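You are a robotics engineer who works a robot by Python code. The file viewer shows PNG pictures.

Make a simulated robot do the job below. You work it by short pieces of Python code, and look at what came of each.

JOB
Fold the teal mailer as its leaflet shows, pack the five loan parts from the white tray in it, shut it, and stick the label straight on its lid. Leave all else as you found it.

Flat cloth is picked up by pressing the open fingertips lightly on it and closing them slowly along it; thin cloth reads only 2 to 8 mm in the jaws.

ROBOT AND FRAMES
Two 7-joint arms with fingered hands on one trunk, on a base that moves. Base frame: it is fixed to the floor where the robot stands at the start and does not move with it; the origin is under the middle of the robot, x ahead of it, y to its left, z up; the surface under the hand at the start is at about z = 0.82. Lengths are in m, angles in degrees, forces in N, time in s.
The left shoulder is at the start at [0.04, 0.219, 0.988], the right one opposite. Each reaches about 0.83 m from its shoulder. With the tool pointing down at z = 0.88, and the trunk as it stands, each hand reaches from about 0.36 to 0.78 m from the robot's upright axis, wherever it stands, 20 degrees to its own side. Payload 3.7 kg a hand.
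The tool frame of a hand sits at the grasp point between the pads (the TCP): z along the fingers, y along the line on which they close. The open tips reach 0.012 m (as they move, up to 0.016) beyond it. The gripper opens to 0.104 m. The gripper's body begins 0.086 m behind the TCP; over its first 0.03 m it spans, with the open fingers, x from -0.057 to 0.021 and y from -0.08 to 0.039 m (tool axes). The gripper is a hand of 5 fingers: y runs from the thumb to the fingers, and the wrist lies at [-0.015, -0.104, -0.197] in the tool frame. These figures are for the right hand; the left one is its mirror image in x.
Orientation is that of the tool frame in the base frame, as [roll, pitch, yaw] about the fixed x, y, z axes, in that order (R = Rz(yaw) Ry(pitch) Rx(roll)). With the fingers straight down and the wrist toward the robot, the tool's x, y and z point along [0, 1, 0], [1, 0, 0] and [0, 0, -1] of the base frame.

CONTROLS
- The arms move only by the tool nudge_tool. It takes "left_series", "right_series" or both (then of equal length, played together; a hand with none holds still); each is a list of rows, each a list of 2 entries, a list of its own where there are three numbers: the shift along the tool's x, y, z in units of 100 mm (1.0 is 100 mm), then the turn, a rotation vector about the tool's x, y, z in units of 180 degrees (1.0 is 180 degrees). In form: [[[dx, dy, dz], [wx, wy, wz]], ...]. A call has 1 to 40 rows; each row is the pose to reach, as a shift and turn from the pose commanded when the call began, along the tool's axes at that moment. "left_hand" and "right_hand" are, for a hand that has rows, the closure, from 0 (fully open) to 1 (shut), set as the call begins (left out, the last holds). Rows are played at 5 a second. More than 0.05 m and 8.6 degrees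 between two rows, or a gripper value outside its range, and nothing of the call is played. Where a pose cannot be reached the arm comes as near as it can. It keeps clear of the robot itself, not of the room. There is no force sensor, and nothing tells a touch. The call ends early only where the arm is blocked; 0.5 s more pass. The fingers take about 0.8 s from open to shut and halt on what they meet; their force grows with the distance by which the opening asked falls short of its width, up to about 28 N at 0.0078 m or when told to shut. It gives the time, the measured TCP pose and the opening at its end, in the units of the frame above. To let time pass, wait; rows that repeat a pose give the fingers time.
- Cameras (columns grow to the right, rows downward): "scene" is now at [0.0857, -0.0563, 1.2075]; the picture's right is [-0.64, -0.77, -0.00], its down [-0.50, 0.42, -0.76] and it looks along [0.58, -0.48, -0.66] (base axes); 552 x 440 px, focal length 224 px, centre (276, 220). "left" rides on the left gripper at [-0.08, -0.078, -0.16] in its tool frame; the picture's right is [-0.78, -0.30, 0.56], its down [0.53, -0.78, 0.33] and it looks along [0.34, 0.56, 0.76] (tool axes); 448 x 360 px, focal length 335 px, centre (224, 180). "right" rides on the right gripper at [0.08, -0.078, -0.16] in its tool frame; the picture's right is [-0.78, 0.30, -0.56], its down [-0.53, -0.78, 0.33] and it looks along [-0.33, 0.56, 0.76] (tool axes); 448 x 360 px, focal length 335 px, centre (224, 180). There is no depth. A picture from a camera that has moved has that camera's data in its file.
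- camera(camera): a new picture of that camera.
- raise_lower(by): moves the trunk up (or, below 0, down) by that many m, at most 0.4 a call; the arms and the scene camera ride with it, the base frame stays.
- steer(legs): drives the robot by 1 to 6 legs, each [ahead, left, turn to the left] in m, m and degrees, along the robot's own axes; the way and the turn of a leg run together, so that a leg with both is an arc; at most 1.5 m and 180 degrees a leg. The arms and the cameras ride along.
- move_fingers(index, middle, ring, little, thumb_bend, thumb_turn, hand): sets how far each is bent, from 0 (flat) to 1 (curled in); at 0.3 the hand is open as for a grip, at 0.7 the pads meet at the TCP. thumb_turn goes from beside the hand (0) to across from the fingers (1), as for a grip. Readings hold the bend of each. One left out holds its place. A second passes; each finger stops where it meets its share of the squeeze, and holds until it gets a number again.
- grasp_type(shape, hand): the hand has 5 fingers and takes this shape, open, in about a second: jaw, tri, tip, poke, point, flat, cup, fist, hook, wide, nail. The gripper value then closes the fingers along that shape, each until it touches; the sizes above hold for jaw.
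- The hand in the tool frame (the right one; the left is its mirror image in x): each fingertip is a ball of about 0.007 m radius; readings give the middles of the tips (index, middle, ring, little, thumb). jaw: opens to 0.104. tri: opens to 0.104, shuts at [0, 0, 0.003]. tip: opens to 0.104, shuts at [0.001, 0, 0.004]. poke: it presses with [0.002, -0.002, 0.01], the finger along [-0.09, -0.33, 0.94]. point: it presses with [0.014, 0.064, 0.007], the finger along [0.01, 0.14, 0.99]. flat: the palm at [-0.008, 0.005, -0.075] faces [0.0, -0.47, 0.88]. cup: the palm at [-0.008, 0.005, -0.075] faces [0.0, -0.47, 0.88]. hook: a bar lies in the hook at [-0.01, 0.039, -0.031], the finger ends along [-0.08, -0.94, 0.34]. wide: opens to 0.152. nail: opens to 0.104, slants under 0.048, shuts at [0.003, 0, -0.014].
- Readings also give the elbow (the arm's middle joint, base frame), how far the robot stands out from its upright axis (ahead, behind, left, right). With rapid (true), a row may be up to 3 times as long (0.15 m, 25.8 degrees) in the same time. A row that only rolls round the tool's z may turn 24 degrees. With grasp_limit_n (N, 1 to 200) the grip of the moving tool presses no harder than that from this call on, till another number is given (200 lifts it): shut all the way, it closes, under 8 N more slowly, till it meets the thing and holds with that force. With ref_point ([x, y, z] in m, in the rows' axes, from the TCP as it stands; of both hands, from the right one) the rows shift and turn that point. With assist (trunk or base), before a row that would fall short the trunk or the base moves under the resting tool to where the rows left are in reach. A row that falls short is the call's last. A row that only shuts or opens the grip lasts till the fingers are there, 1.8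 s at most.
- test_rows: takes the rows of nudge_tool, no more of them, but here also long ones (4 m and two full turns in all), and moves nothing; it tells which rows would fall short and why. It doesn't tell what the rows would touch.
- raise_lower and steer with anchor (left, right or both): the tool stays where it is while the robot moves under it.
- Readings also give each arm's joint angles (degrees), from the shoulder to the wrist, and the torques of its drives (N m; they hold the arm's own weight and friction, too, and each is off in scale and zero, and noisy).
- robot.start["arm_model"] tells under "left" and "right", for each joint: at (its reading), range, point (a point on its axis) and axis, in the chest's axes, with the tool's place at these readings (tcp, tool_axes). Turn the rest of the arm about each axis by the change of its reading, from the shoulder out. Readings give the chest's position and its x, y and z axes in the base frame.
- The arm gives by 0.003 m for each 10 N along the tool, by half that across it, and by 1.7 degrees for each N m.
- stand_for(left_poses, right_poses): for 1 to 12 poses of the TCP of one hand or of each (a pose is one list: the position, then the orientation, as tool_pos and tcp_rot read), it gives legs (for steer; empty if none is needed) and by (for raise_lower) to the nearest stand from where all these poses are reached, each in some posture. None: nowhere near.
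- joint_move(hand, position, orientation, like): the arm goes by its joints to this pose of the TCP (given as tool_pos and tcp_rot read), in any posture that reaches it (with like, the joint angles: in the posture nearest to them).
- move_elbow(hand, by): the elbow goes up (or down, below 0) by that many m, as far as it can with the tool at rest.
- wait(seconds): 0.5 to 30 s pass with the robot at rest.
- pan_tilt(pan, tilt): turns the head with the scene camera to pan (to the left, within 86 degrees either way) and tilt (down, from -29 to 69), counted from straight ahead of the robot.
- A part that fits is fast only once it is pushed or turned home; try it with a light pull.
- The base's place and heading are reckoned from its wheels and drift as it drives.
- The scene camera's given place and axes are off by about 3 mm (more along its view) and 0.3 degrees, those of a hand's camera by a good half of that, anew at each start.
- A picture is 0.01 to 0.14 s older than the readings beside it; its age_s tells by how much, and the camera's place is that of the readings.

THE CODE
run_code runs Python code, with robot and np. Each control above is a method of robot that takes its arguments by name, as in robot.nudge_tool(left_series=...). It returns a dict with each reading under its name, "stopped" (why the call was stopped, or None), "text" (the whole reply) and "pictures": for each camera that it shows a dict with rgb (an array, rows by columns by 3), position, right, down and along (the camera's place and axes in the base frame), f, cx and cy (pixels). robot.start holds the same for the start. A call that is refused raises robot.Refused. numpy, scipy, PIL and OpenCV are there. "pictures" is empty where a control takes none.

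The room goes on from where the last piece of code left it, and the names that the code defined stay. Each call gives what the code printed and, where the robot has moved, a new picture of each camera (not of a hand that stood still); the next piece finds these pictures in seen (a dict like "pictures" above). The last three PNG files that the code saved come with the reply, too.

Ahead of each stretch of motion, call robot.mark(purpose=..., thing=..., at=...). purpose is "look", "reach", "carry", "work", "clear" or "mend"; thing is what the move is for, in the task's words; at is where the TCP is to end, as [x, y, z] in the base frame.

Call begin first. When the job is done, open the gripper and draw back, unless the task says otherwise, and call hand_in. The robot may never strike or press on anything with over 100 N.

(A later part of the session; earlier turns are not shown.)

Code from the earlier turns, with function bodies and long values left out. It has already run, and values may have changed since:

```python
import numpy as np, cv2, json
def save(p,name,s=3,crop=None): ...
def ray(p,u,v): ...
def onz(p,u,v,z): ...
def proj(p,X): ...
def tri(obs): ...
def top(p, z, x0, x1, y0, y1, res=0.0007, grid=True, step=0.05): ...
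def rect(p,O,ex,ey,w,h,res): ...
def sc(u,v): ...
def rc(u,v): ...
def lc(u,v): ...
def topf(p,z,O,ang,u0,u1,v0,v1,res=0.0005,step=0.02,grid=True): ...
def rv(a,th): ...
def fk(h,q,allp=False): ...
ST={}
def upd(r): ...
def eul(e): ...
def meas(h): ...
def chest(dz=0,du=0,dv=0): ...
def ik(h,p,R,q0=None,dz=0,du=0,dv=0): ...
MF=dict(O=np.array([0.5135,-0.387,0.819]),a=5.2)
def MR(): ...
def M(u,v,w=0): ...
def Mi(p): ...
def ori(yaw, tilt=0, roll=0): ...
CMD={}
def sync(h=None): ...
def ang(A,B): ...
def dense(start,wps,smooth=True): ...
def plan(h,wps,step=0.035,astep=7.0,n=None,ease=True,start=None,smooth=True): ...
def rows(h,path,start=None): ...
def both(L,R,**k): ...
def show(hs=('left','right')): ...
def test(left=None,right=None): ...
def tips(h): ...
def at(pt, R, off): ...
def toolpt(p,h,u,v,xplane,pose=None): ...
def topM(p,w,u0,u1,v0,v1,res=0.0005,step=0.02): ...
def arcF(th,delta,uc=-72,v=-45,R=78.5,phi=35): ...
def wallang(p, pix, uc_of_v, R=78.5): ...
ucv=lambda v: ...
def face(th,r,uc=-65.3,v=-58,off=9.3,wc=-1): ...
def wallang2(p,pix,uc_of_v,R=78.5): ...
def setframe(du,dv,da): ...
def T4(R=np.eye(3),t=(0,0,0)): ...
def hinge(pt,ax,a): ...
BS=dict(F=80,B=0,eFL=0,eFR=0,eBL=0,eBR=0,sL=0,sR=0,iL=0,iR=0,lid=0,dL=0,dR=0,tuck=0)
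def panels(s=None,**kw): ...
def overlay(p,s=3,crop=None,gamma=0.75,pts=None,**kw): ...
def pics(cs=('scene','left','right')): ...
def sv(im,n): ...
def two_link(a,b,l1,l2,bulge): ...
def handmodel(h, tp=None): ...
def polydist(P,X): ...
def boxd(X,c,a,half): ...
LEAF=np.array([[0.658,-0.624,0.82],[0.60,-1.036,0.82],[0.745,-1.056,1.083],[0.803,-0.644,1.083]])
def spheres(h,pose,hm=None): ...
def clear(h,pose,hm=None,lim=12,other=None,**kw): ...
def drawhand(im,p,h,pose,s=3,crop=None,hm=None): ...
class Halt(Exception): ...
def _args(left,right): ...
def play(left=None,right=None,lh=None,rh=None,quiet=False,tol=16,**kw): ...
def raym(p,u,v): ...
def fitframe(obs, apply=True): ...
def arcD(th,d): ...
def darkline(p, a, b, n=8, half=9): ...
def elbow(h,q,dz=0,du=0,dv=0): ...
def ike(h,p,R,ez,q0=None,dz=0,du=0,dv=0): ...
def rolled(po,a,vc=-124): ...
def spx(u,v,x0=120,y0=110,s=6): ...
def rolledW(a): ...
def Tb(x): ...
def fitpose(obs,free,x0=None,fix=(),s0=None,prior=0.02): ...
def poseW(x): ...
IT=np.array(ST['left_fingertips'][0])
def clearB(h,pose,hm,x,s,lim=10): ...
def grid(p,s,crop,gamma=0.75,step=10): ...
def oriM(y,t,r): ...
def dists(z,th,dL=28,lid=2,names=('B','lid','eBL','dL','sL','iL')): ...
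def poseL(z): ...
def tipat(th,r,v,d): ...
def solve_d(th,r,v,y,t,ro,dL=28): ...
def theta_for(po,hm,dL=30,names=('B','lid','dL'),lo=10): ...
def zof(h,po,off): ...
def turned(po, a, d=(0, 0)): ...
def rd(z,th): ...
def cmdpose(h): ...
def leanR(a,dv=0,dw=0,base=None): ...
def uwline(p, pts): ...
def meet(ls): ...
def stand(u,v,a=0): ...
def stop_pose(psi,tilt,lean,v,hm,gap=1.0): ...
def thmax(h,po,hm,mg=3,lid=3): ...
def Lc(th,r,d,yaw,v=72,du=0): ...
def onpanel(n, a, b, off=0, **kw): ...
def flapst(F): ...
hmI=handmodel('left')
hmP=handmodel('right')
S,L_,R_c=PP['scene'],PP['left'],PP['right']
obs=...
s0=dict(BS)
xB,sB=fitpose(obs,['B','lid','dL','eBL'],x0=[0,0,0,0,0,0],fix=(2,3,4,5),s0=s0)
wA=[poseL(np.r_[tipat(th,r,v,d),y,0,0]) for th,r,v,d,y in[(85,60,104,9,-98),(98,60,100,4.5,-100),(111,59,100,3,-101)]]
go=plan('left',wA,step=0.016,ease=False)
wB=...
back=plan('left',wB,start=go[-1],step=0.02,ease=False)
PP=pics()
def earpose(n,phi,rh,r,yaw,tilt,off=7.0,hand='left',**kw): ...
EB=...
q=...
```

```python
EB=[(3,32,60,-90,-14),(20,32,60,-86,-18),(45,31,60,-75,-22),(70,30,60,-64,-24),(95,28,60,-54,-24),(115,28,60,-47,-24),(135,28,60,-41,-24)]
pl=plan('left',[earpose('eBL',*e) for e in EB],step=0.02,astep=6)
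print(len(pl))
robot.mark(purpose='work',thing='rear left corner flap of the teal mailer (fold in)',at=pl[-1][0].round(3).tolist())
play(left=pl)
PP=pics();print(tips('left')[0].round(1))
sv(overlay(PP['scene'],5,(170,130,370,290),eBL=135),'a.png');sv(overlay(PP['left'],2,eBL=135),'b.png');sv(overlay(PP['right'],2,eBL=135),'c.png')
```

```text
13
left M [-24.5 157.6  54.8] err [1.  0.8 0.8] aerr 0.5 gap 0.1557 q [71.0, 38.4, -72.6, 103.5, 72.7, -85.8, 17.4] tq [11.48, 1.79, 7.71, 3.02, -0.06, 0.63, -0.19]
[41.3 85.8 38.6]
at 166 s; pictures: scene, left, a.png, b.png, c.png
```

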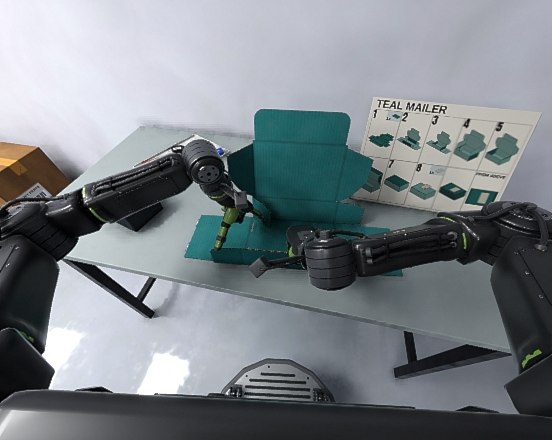

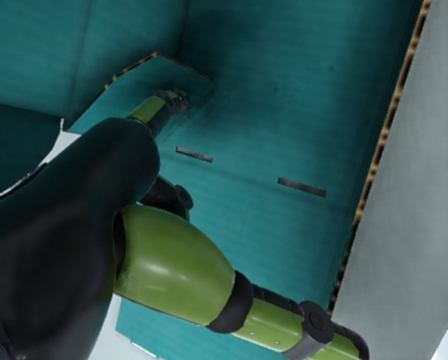

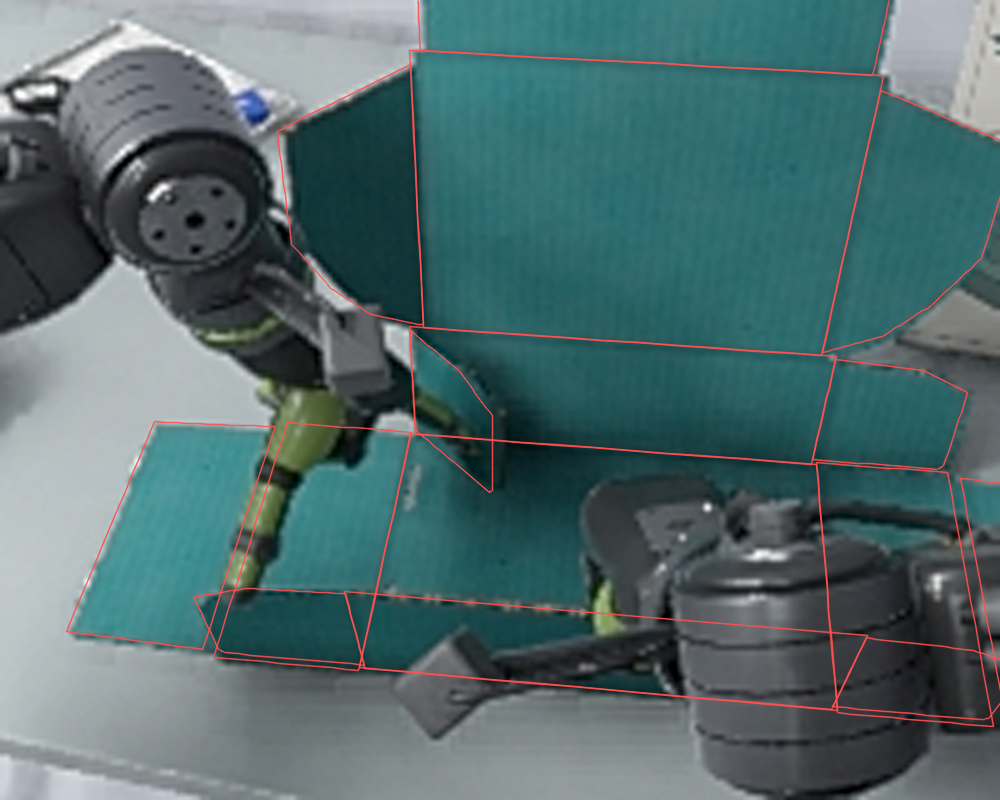

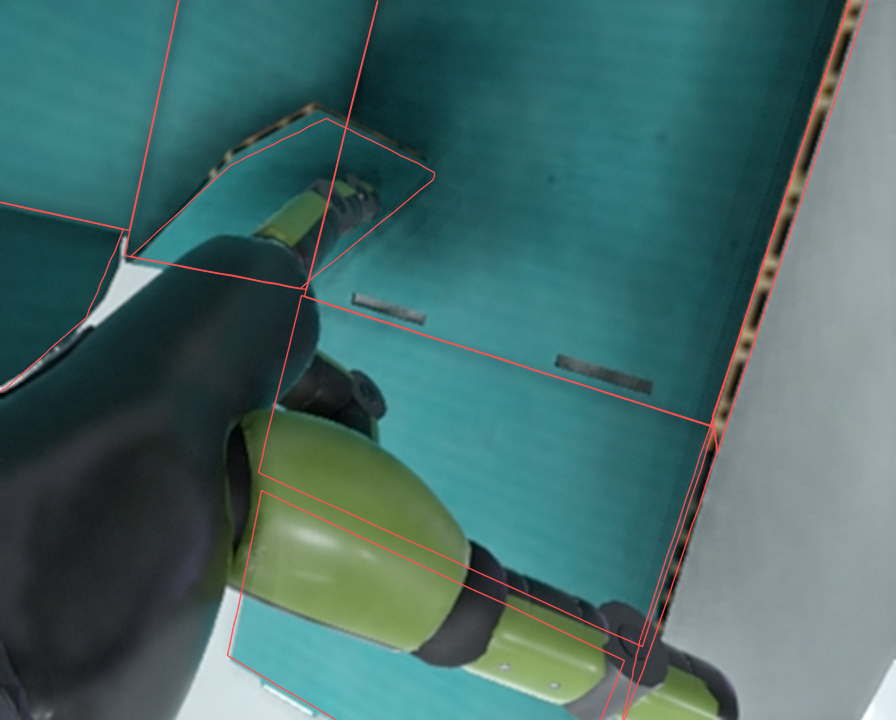

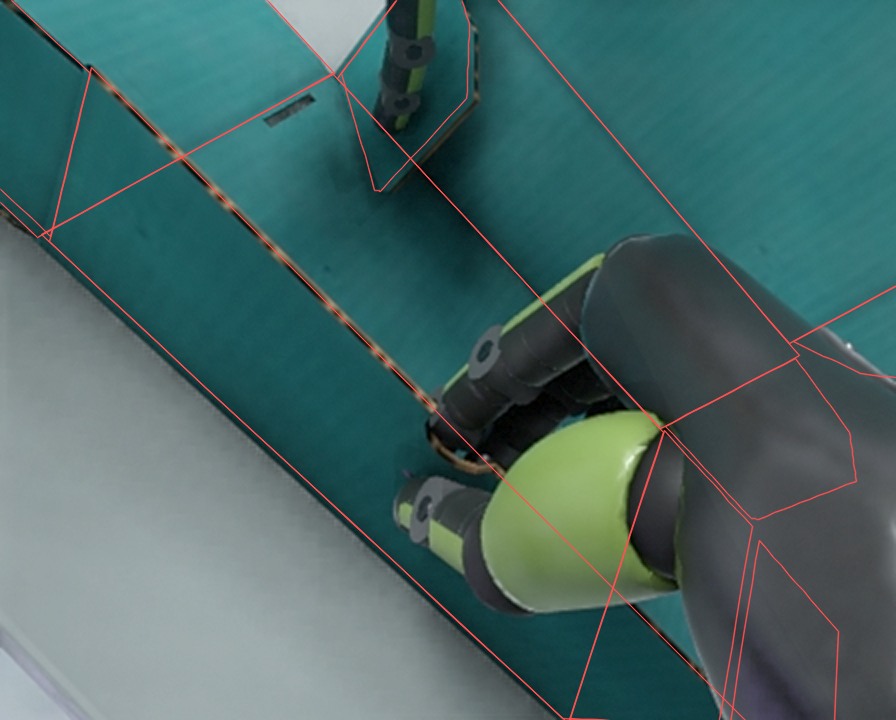

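```python
pl=[earpose('eBL',*e) for e in[(142,29,60,-39,-24),(148,29,60,-38,-24),(148,29,60,-38,-24),(135,30,60,-40,-24),(118,32,60,-44,-24),(100,34,60,-48,-24),(84,38,60,-52,-24),(70,44,60,-55,-24)]]
robot.mark(purpose='work',thing='rear left corner flap of the teal mailer (fold in)',at=pl[1][0].round(3).tolist())
play(left=pl)
PP=pics();print(tips('left')[0].round(1))
sv(overlay(PP['scene'],5,(170,130,370,290),eBL=90),'a.png');sv(overlay(PP['left'],2,eBL=90),'b.png');sv(overlay(PP['right'],2,eBL=90),'c.png')
```

```text
left M [ -7.2 236.6  71. ] err [2.1 1.4 0. ] aerr 0.5 gap 0.1566 q [72.3, 46.6, -70.2, 98.1, 81.2, -85.0, -9.8] tq [12.25, 1.91, 7.62, 2.29, -0.01, 0.25, -0.15]
[ 39.7 149.5  55.5]
at 168 s; pictures: scene, left, a.png, b.png, c.png
```

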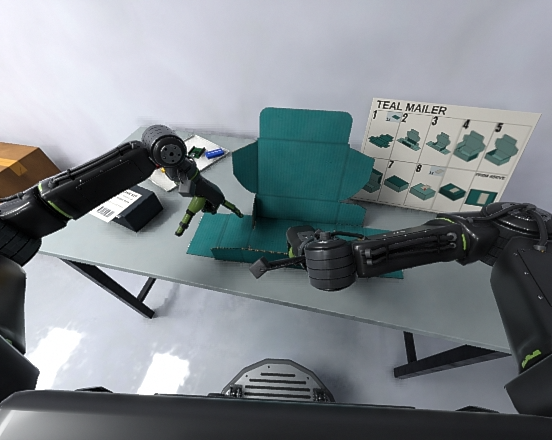

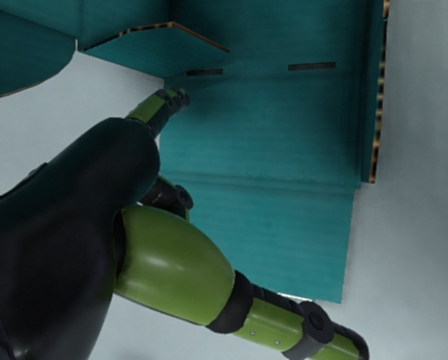

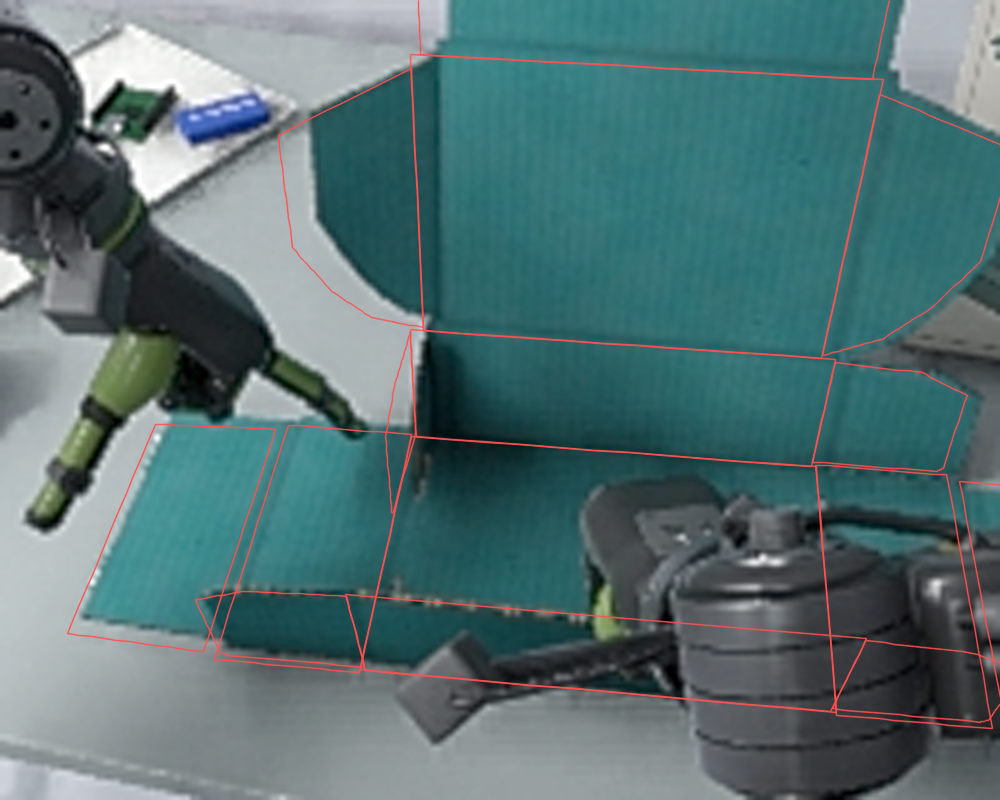

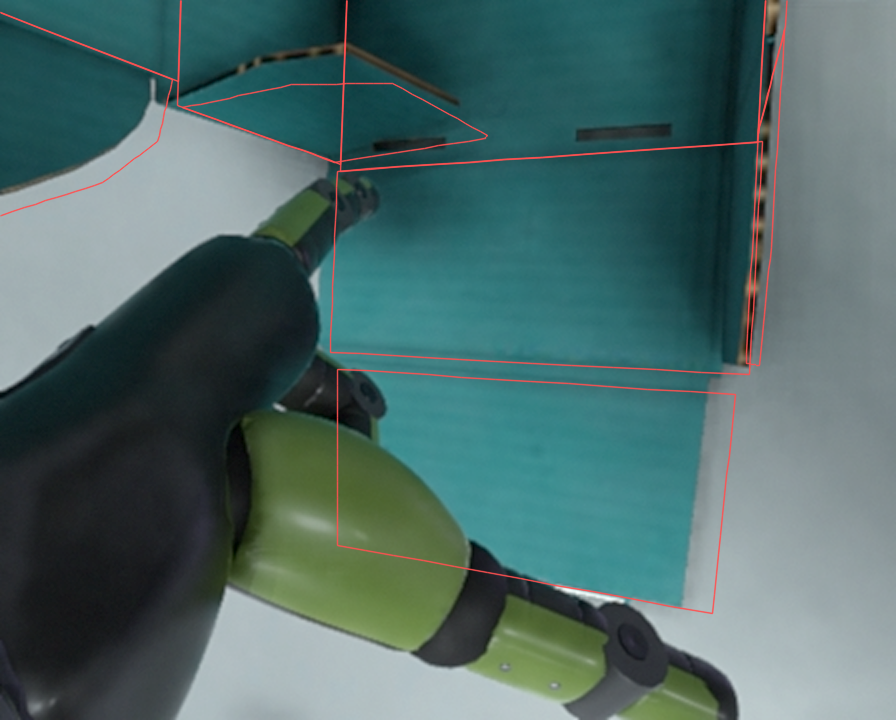

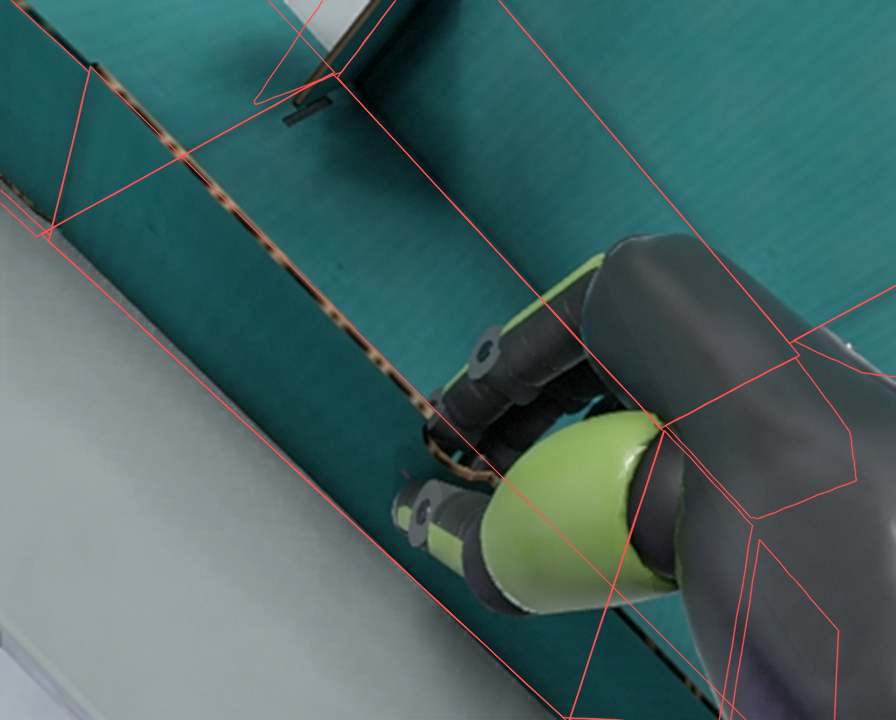

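```python
S,L_,R_c=PP['scene'],PP['left'],PP['right']
obs=[(L_,172,24,'eBL',3),(L_,229,51.5,'eBL',4),(L_,78,49,'B',1),(L_,341,302.5,'iL',2),(L_,361,188,'sL',2),(L_,372,182,'eFL',3),(L_,164,80,'B',0),(R_c,48,32,'F',1),(R_c,177,41,'B',0),(R_c,150,231,'F',(0,3)),(R_c,280,353,'F',(0,3)),(S,170+82/5,130+617/5,'iL',2),(S,170+168/5,130+412/5,'iL',1),(S,170+433/5,130+40/5,'lid',1),(S,170+310/5,130+108/5,'dL',2)]
s0=dict(BS);s0.update(B=75,eBL=100)
xB,sB=fitpose(obs,['F','B','eBL'],x0=[4,0,0,0,0,-1],fix=(2,3,4),s0=s0)
setframe(xB[0],xB[1],xB[5]);BS.update({k:float(sB[k]) for k in('F','B','eBL')})
print(zof('left',CMD['left'],IT).round(0))
EF=[(-8,36,60,-50,-24),(20,35,60,-50,-24),(50,33,60,-50,-24),(80,32,60,-50,-24),(105,32,60,-54,-26),(130,32,60,-60,-28)]
q=None
for e in EF:
    po=earpose('eFL',*e);q,a,b=ik('left',*po,q)
    print(e[0],zof('left',po,IT)[:3].round(0),round(a,1),q.round(0),elbow('left',q).round(2),clear('left',po,hmI,lim=25,eFL=e[0],other=spheres('right',meas('right'),hmP)))
```

```text
pose [ 3.8 -2.   0.   0.   0.  -1.2] {'F': 84.0, 'B': 74.0, 'eBL': 95.4} rms 1.1 [ 0. -1.  0.  1. -2.  0. -0.  1.  0. -2. -1. -0. -0. -2. -1.  1. -2. -1.
  1. -2. -1.  0. -1.  0. -1. -1. -2. -0.]
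[ 30. 151.  55. -54. -24.  -0.]
-8 [-100.  179.   36.] 0.0 [ 65.  68. -71. 129.  79. -79.   4.] [0.08 0.03 1.09] idx-eFL -4
20 [-71. 180.  38.] 0.0 [ 67.  64. -71. 122.  80. -80.   2.] [0.1  0.03 1.08] idx-eFL -2
50 [-44. 165.  39.] 0.0 [ 68.  58. -72. 117.  79. -82.   2.] [0.13 0.01 1.08] idx-eFL -1
80 [-27. 138.  39.] 0.0 [ 69.  52. -72. 114.  78. -83.   4.] [ 0.16 -0.01  1.07] idx-eFL -0
105 [-25. 112.  40.] 0.0 [ 71.  46. -73. 111.  78. -86.   3.] [ 0.18 -0.03  1.07] idx-eFL -1
130 [-35.  88.  39.] 0.0 [ 73.  42. -75. 110.  79. -89.   1.] [ 0.21 -0.04  1.07] idx-eFL -1
at 168 s; pictures: none, as the robot has not moved
```

```python
Z=[(-15,195,50,-52,-24,0),(-75,216,42,-50,-24,0),(-106,200,38,-50,-24,0)]
a=plan('left',[poseL(np.array(z,float)) for z in Z]+[earpose('eFL',-13,36,60,-50,-24)],step=0.034,ease=False)
EF=[(15,35,60,-50,-24),(50,33,60,-50,-24),(80,32,60,-50,-24),(105,32,60,-54,-26),(132,32,60,-60,-28)]
b=plan('left',[earpose('eFL',*e) for e in EF],start=a[-1],step=0.021)
c=[earpose('eFL',*e) for e in[(118,33,60,-57,-27),(100,36,60,-53,-25),(84,42,60,-50,-24),(72,52,60,-48,-22)]]
for po in a: print(zof('left',po,IT)[:3].round(0),clear('left',po,hmI,lim=10))
robot.mark(purpose='work',thing='front left corner flap of the teal mailer (fold in)',at=b[-1][0].round(3).tolist())
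play(left=a+b+[b[-1]]*5+c)
PP=pics();print(tips('left')[0].round(1))
sv(overlay(PP['scene'],5,(170,130,370,290),eFL=90),'a.png');sv(overlay(PP['left'],2,eFL=90),'b.png');sv(overlay(PP['right'],2,eFL=90),'c.png')
```

```text
[ 10. 176.  53.] 
[-14. 194.  50.] 
[-41. 207.  47.] 
[-70. 216.  43.] 
[-102.  206.   39.] idx-eFL 10
[-105.  178.   35.] 
left M [-88.  228.5  72.2] err [1.2 1.1 0.7] aerr 0.3 gap 0.1566 q [68.5, 55.7, -68.1, 117.2, 79.6, -83.8, 5.7] tq [10.05, 2.69, 7.23, 1.9, 0.05, 0.29, -0.18]
[-30.7 147.4  59.8]
at 173 s; pictures: scene, left, a.png, b.png, c.png
```

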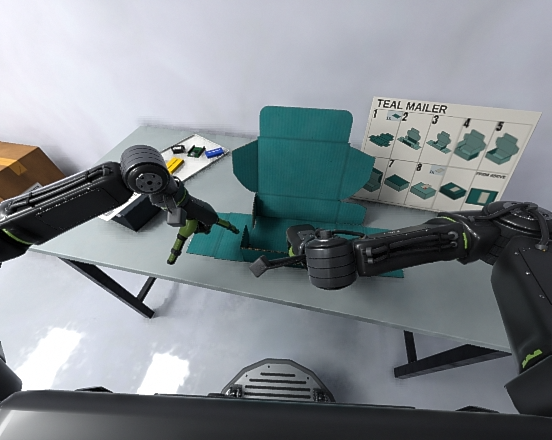

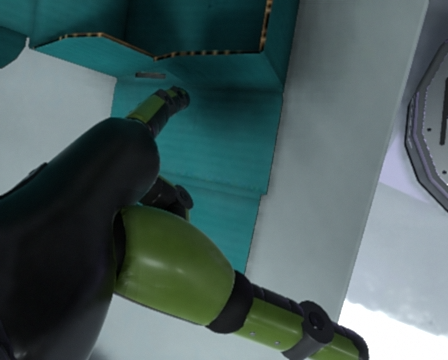

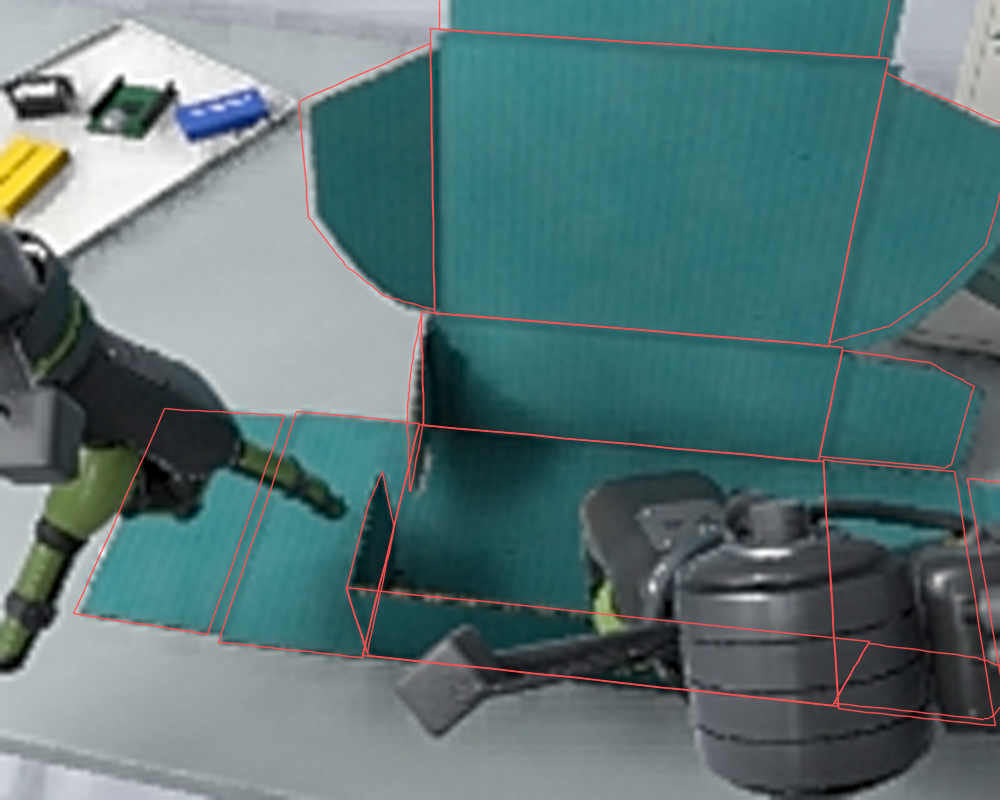

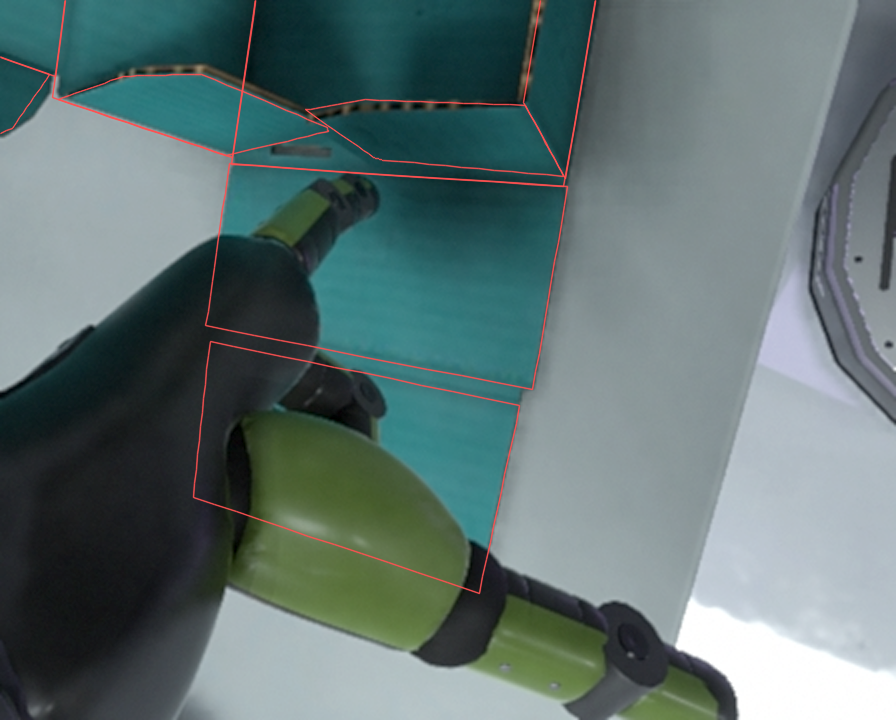

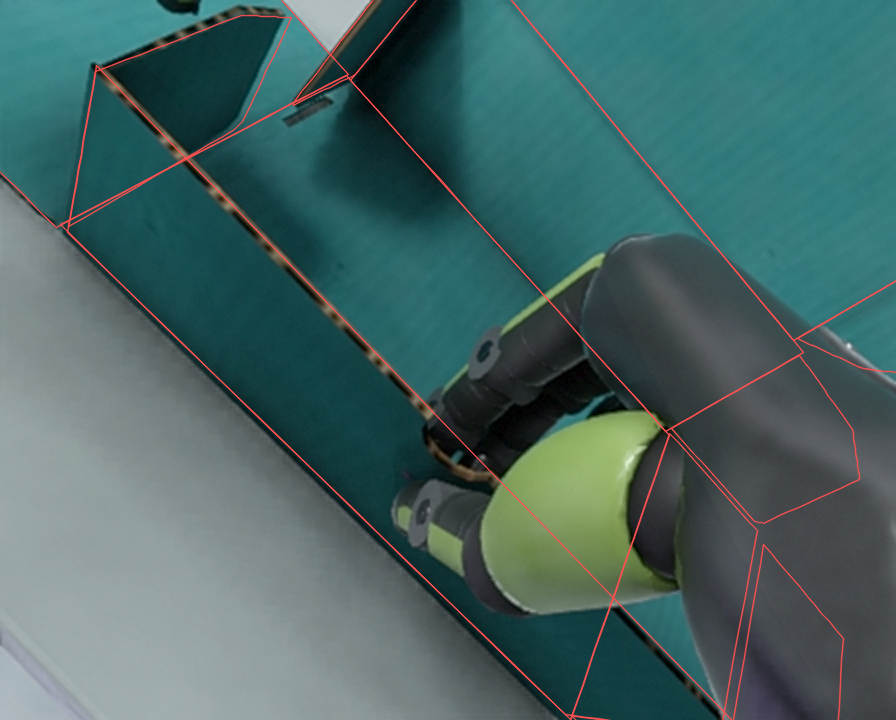

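```python
BS.update(eFL=88,eBL=96,B=73)
S=PP['scene'];im=grid(S,4,(330,80,552,240),gamma=0.9)
for i in range(4):
    a,b=[(proj(S,LEAF[k%4])-[330,80])*4 for k in(i,i+1)];cv2.line(im,tuple(a.astype(int).tolist()),tuple(b.astype(int).tolist()),(255,0,0),1)
sv(im,'a.png');print(MF,[Mi(p).round(0) for p in LEAF]);print(Mi(onz(S,349.5,198.5,0.82)),Mi(onz(S,491,221,0.82)))
rb=np.array([*ST['robot x, y, heading'][:2],0.82]);print('robot in M',Mi(rb).round(0),ST['robot x, y, heading'][2]-MF['a'],zof('right',CMD['right'],[0,0,0]).round(1))
```

```text
{'O': array([ 0.43507894, -0.46571741,  0.82      ]), 'a': np.float64(1.5022946359905365)} [array([ 219., -164.,    0.]), array([ 150., -574.,    0.]), array([ 294., -598.,  263.]), array([ 363., -188.,  263.])]
[ 192.24319584 -178.51491183    0.        ] [ 144.91703552 -597.85134039    0.        ]
robot in M [-463.  -11.    0.] 4.597705364009463 [-89.6 -10.1  51.   15.7   4.   -0. ]
at 173 s; pictures: a.png
```

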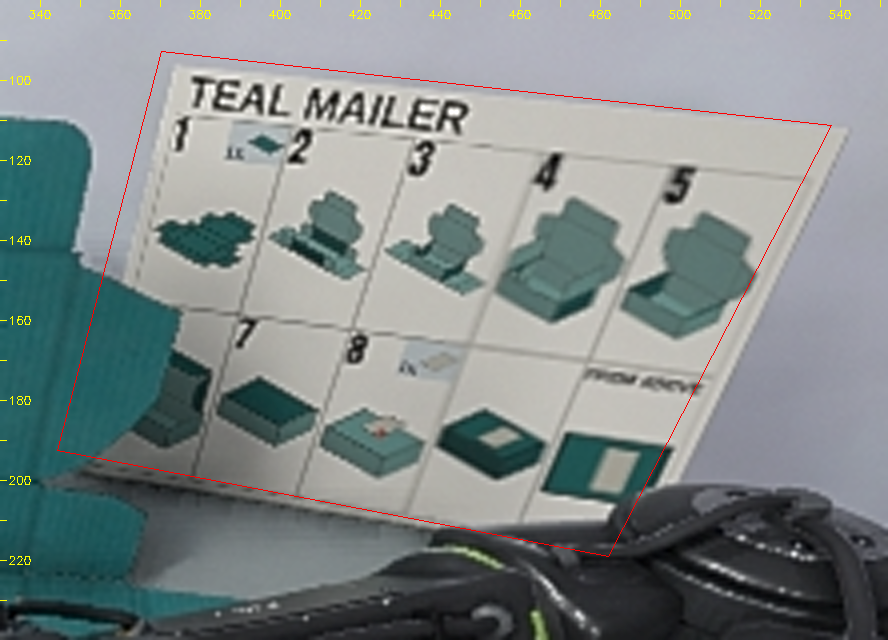

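```python
LEAF=np.array([onz(S,349.5,198.5,0.82),onz(S,491,221,0.82),onz(S,542.5,112,1.083),onz(S,373.5,96,1.083)]);print([Mi(p).round(0) for p in LEAF])
hmWL=handmodel('left',np.array([[0.0059,0.0826,-0.0142],[-0.0108,0.083,-0.013],[-0.027,0.0828,-0.0165],[-0.0453,0.0784,-0.0383],[0.0004,-0.0829,-0.0147]])*[-1,1,1])
print(clear('left',CMD['left'],hmWL,lim=20))
T5=np.array([[0.006,0.045,0.004],[-0.011,0.045,0.004],[-0.028,0.045,0],[-0.043,0.043,-0.017],[0,-0.046,0.002]])
hmW5=handmodel('right',T5);hmW5L=handmodel('left',T5*[-1,1,1])
wl=[(M(-92,222,100),ori(-44,-16)),(M(-92,170,116),ori(-34,-8)),(M(-86,70,110),ori(-19,1)),(M(-82,18,92),ori(-13,4)),(M(-81,12,58),ori(-13,4))]
wr=[(M(-88,-10,62),ori(15.7,4)),(M(-86,-16,100),ori(18,3)),(M(-50,-120,118),ori(42,-3)),(M(10,-240,112),ori(64,-10)),(M(55,-305,85),ori(74,-14))]
pr=plan('right',wr,step=0.04);pl=plan('left',wl,step=0.036);print(len(pr),len(pl))
pr=[(M(-89,-10,55),ori(15.7,4))]+pr;pl=[CMD['left']]*0+plan('left',wl,n=len(pr))
ql=qr=None
for a,b in zip(pl,pr):
    ql,e1,_=ik('left',*a,ql);qr,e2,_=ik('right',*b,qr)
    print(Mi(a[0]).round(0),round(e1),ql[3].round(0),ql[5].round(0),elbow('left',ql)[2].round(2),Mi(b[0]).round(0),round(e2),qr[3].round(0),'|',clear('left',a,hmW5L,lim=12,other=spheres('right',b,hmW5)),'|',clear('right',b,hmW5,lim=12))
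test(left=pl,right=pr)
```

```text
[array([ 192., -179.,    0.]), array([ 145., -598.,    0.]), array([ 292., -608.,  263.]), array([ 342., -194.,  263.])]

12 10
[-91. 226.  89.] 0 120.0 -83.0 1.08 [-89. -10.  55.] 0 134.0 |  | 
[-92. 221. 101.] 0 122.0 -81.0 1.08 [-87. -12.  82.] 0 135.0 |  | 
[-92. 208. 109.] 0 125.0 -80.0 1.08 [-85. -19. 103.] 0 136.0 |  | 
[-92. 186. 115.] 0 128.0 -80.0 1.08 [-79. -37. 110.] 0 136.0 |  | 
[-92. 163. 116.] 0 131.0 -80.0 1.07 [-70. -66. 115.] 0 135.0 |  | 
[-91. 139. 115.] 0 133.0 -83.0 1.06 [-58. -99. 117.] 0 132.0 |  | 
[-89. 113. 114.] 0 134.0 -86.0 1.06 [ -45. -131.  118.] 0 128.0 |  | 
[-87.  88. 112.] 0 134.0 -89.0 1.05 [ -30. -165.  117.] 0 122.0 |  | 
[-86.  64. 109.] 0 134.0 -93.0 1.04 [ -13. -199.  115.] 0 114.0 |  | 
[-84.  38. 103.] 0 132.0 -97.0 1.03 [   5. -231.  113.] 0 106.0 |  | 
[-82.  20.  94.] 0 130.0 -99.0 1.02 [  22. -259.  108.] 0 99.0 |  | 
[-81.  14.  80.] 0 129.0 -98.0 1.02 [  39. -284.   97.] 0 91.0 |  | 
[-81.  12.  58.] 0 128.0 -96.0 1.01 [  55. -305.   85.] 0 84.0 |  | 
every row is in reach
left fingertips at the last pose, as now bent (base frame): [[0.445, -0.485, 0.911], [0.346, -0.442, 0.935], [0.346, -0.427, 0.941], [0.348, -0.41, 0.945], [0.275, -0.477, 0.884]]
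right fingertips at the last pose, as now bent (base frame): [[0.493, -0.763, 0.9], [0.509, -0.77, 0.902], [0.524, -0.776, 0.908], [0.54, -0.774, 0.917], [0.495, -0.776, 0.904]]
at 173 s; pictures: scene
```

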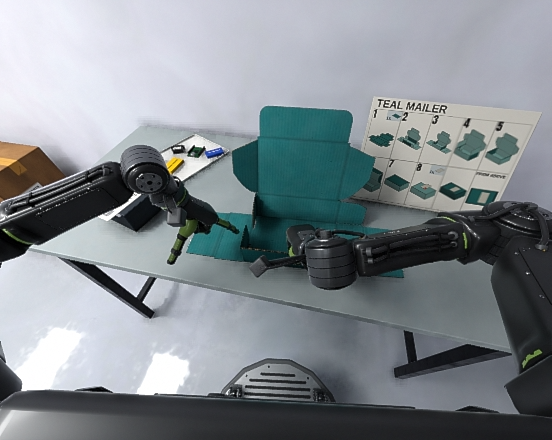

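```python
robot.mark(purpose='reach',thing='front wall of the teal mailer (left hand takes over the hold)',at=pl[-1][0].round(3).tolist())
upd(robot.grasp_type(shape='wide',hand='left'))
play(left=pl,right=[(M(-89,-10,56),ori(15.7,4))]+[(M(-88,-11,70),ori(15.7,4))]+pr[2:],lh=0.45,rh=0.45)
PP=pics();print(tips('left').round(1),ST['left_elbow'])
sv(overlay(PP['scene'],4,(170,90,420,310),F=89),'a.png');sv(overlay(PP['left'],2,F=89),'b.png');sv(overlay(PP['right'],2,F=89),'c.png')
```

```text
left M [-79.2  13.5  60.1] err [1.8 1.5 2.1] aerr 0.2 gap 0.0819 q [64.9, 23.9, -81.4, 128.6, 29.8, -94.8, 76.8] tq [9.92, 0.42, 6.77, 3.6, -0.83, 0.21, -0.16]
right M [  55.1 -304.    85.9] err [0.1 1.  0.9] aerr 0.3 gap 0.0837 q [83.5, 61.4, -83.2, 85.1, 103.6, -74.7, -47.7] tq [13.6, 1.09, 7.36, 0.26, 0.26, 0.5, 0.06]
[[ -33.    -3.1   59.5]
 [ -29.1   13.3   59.1]
 [ -23.7   28.2   63.8]
 [ -23.5   44.9   78.6]
 [-128.3   23.7   53.8]] [0.2456, -0.129, 1.016]
at 178 s; pictures: scene, right, left, a.png, b.png, c.png
```

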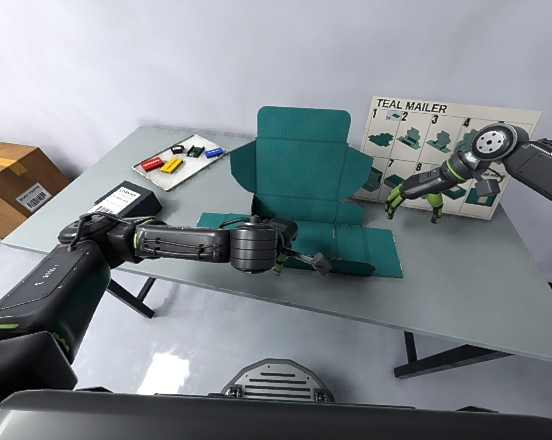

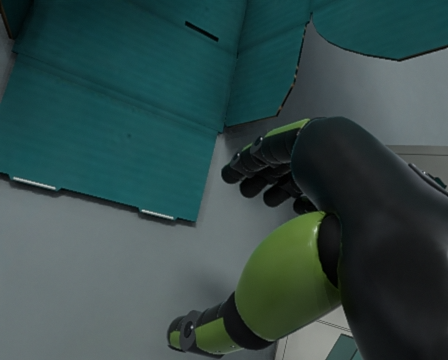

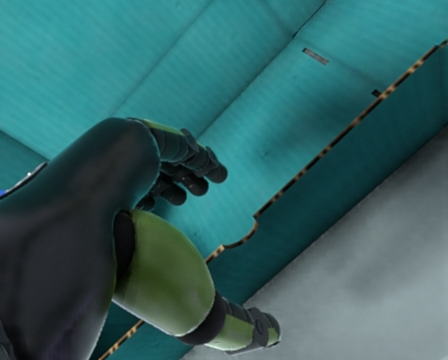

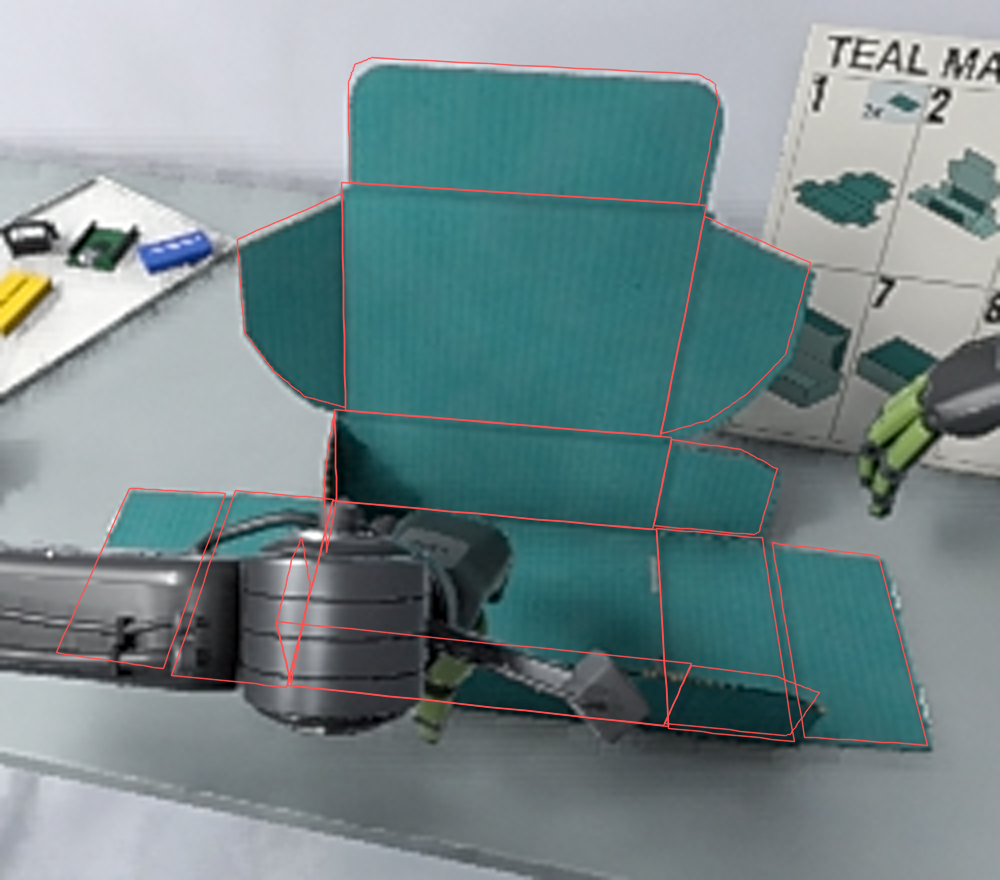

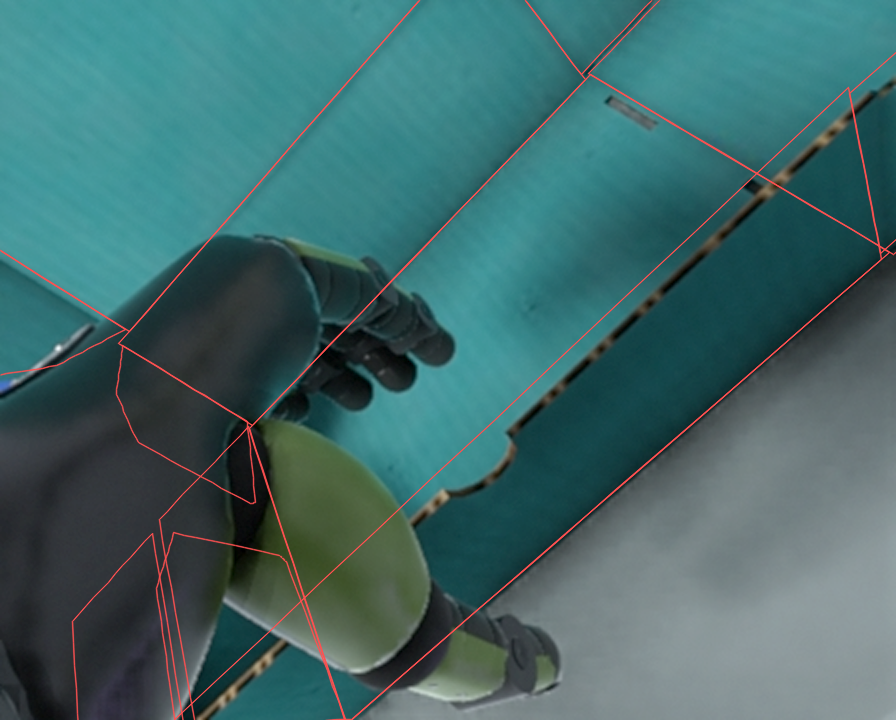

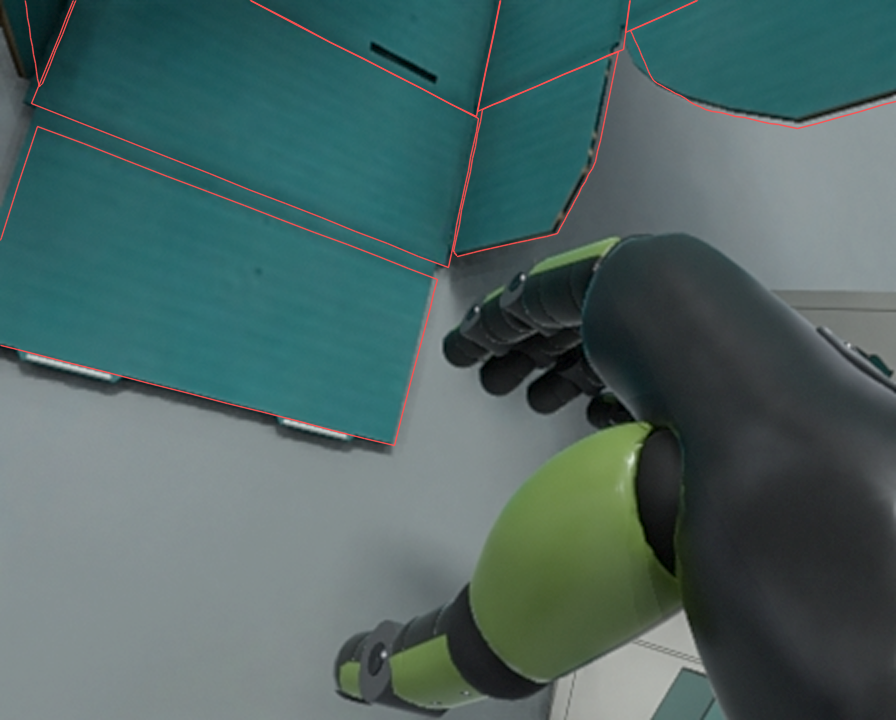

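```python
robot.mark(purpose='reach',thing='front wall of the teal mailer (hold)',at=M(-86,12,50).round(3).tolist())
play(left=[(M(-89,12,57),ori(-13,4))]*3,lh=1.0,quiet=True)
play(left=[(M(-89,12,53),ori(-13,4)),(M(-88,12,50),ori(-13,4)),(M(-86,12,50),ori(-13,4))])
robot.mark(purpose='reach',thing='right corner flaps of the teal mailer (one finger out)',at=meas('right')[0].round(3).tolist())
upd(robot.move_fingers(index=0.0,middle=1.0,ring=1.0,little=1.0,thumb_bend=0.18,thumb_turn=0.77,hand='right'))
print(ST['right_bend'],ST['right_fingertips'],tips('left').round(1))
PP=pics()
sv(overlay(PP['scene'],4,(170,90,420,310),F=86),'a.png');sv(overlay(PP['left'],2,F=86),'b.png');sv(overlay(PP['right'],2,F=86),'c.png')
```

```text
left M [-84.9  12.7  51.6] err [1.1 0.7 1.6] aerr 0.1 gap 0.0276 q [63.7, 24.2, -82.4, 129.2, 28.0, -94.7, 77.3] tq [9.58, 0.87, 6.49, 3.53, -0.87, 0.24, -0.13]
[0.14, 0.77, 0.77, 0.73, 0.18, 0.75] [[0.0095, 0.0788, -0.0075], [-0.011, -0.003, -0.0127], [-0.0249, -0.0034, -0.0139], [-0.0369, -0.0015, -0.0126], [0.0345, -0.0705, -0.0066]] [[ -81.2    5.5   48. ]
 [ -79.7   22.4   48. ]
 [ -74.6   38.1   51.8]
 [ -41.7   46.6   65.5]
 [-100.6   16.7   47.4]]
at 182 s; pictures: scene, right, left, a.png, b.png, c.png
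```

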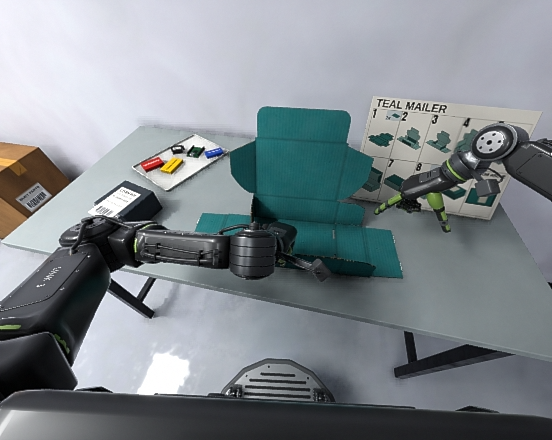

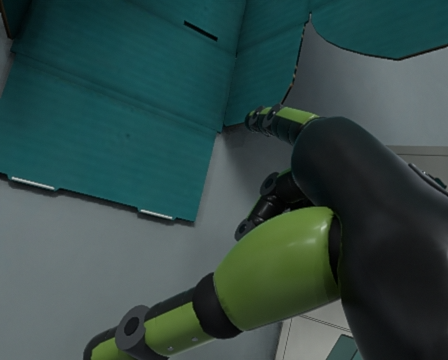

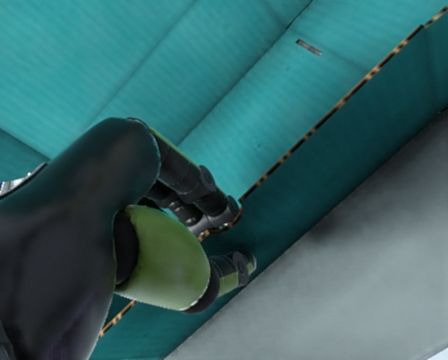

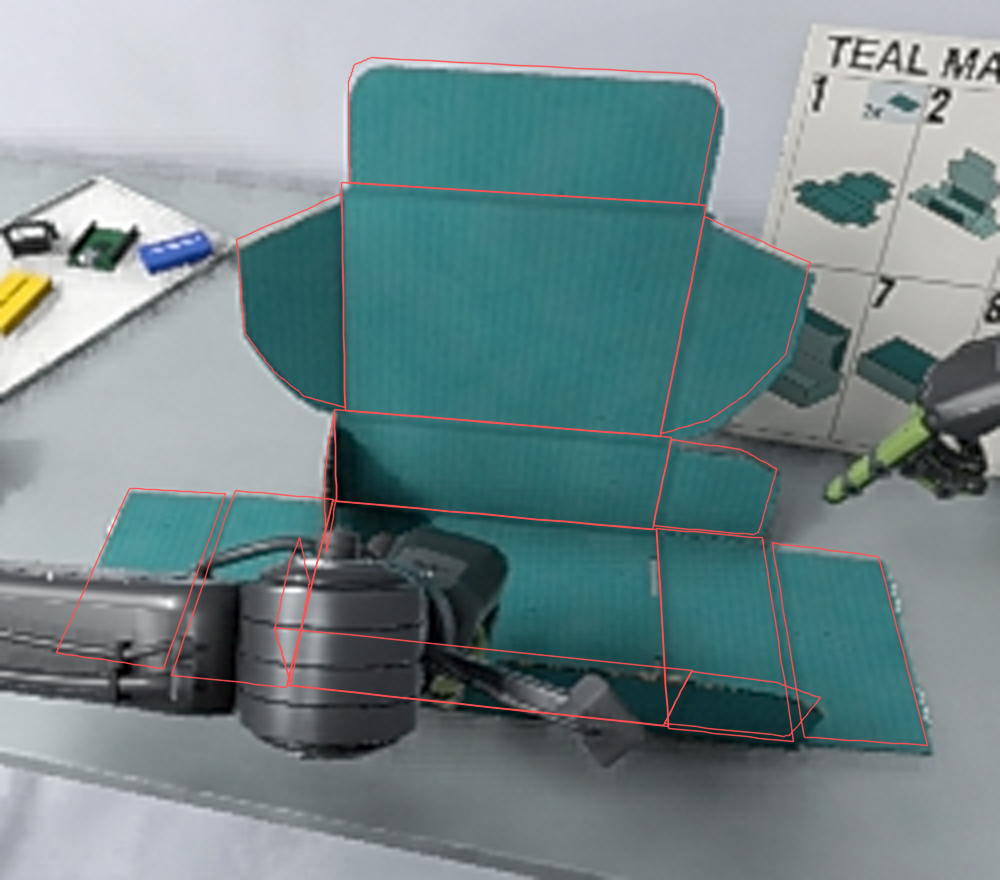

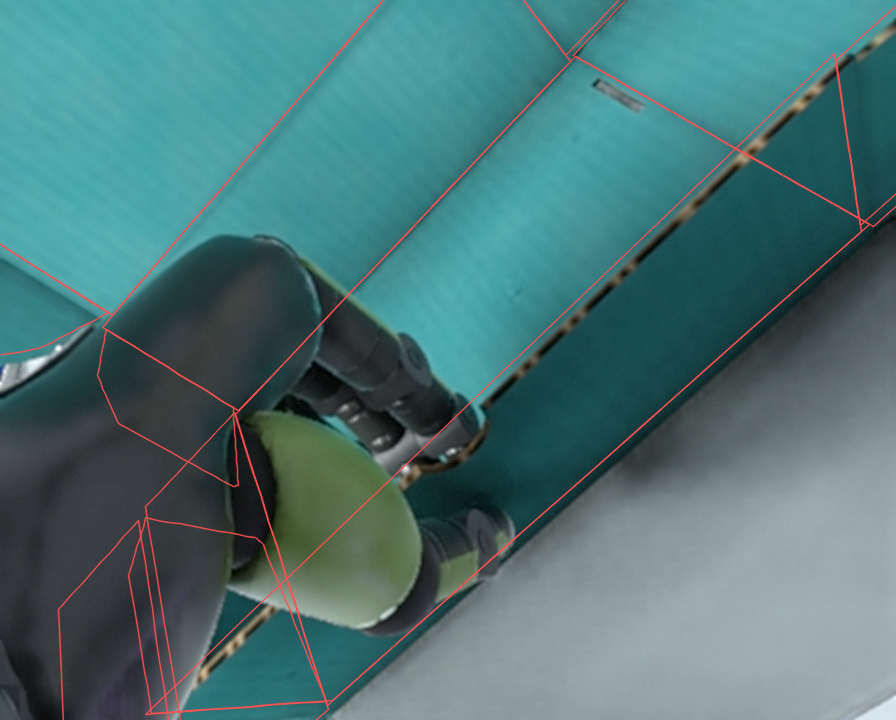

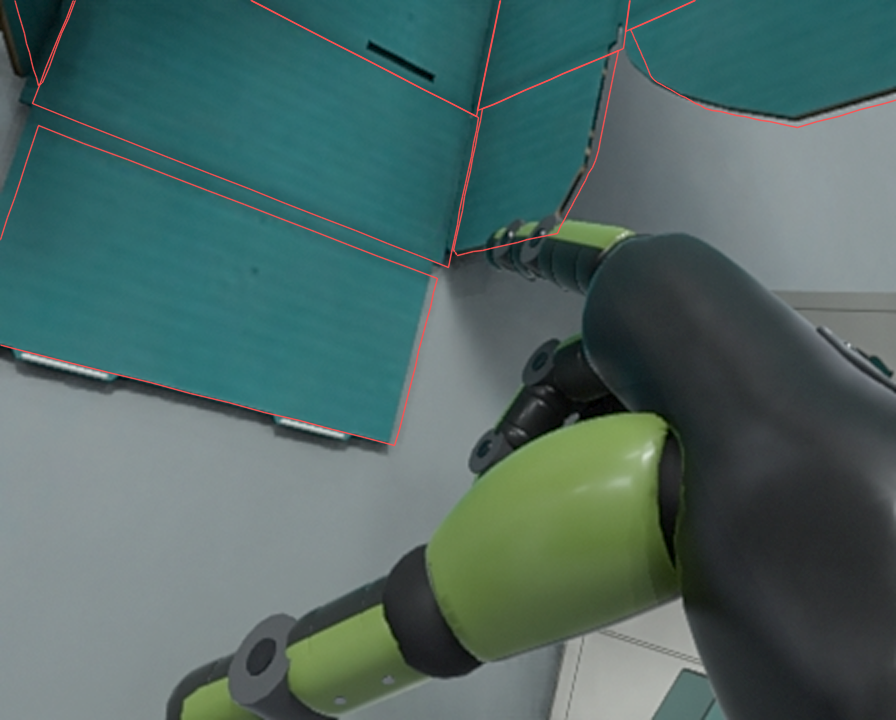

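```python
r=upd(robot.camera(camera='left'))
print(r['text'][:900])
print(tips('left').round(1))
```

```text
taken
[[ -81.2    5.5   48. ]
 [ -79.7   22.4   48. ]
 [ -74.6   38.1   51.8]
 [ -41.7   46.6   65.5]
 [-100.6   16.7   47.4]]
at 182 s; pictures: none, as the robot has not moved
```

```python
print({k:v for k,v in ST.items() if k.startswith('left') or 'grip' in k or 'limit' in k})
t=robot.test_rows(left_series=[[[0,0,0],[0,0,0]]]);print(t['text']);print({k:v for k,v in t.items() if k not in('pictures','text')})
```

```text
{'left_tool_pos': [0.3498, -0.4551, 0.8714], 'left_tcp_rot': [176.1, 0.0, 78.6], 'left_finger_gap': 0.0045, 'left_shape': 'wide', 'left_bend': [0.7, 0.71, 0.71, 0.51, 0.64, 1.0], 'left_fingertips': [[-0.0063, 0.0051, 0.0038], [0.0105, 0.0028, 0.0036], [0.0269, 0.0045, -0.0001], [0.0426, 0.0355, -0.0117], [0.0003, -0.0163, 0.0029]], 'left_joint angles': [63.7, 24.2, -82.4, 129.2, 28.0, -94.7, 77.3], 'left_joint torques': [10.07, 0.36, 6.69, 3.61, -0.83, 0.2, -0.15], 'left_elbow': [0.2403, -0.126, 1.0091], "left joints allow a turn about the tool's z of": [250.0, -80.0], 'left hand out of reach, approached as far as the arm can': 'row 1 (row 1: the arm is stretched; short by 0.005 m and 0.0 degrees)'}
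every row is in reach
left fingertips at the last pose, as now bent (base frame): [[0.354, -0.461, 0.867], [0.355, -0.444, 0.867], [0.358, -0.429, 0.871], [0.386, -0.418, 0.885], [0.337, -0.452, 0.867]]
{'stopped': None, 'every row is in reach': '', 'left fingertips at the last pose, as now bent (base frame)': [[0.354, -0.461, 0.867], [0.355, -0.444, 0.867], [0.358, -0.429, 0.871], [0.386, -0.418, 0.885], [0.337, -0.452, 0.867]]}
at 182 s; pictures: scene
```

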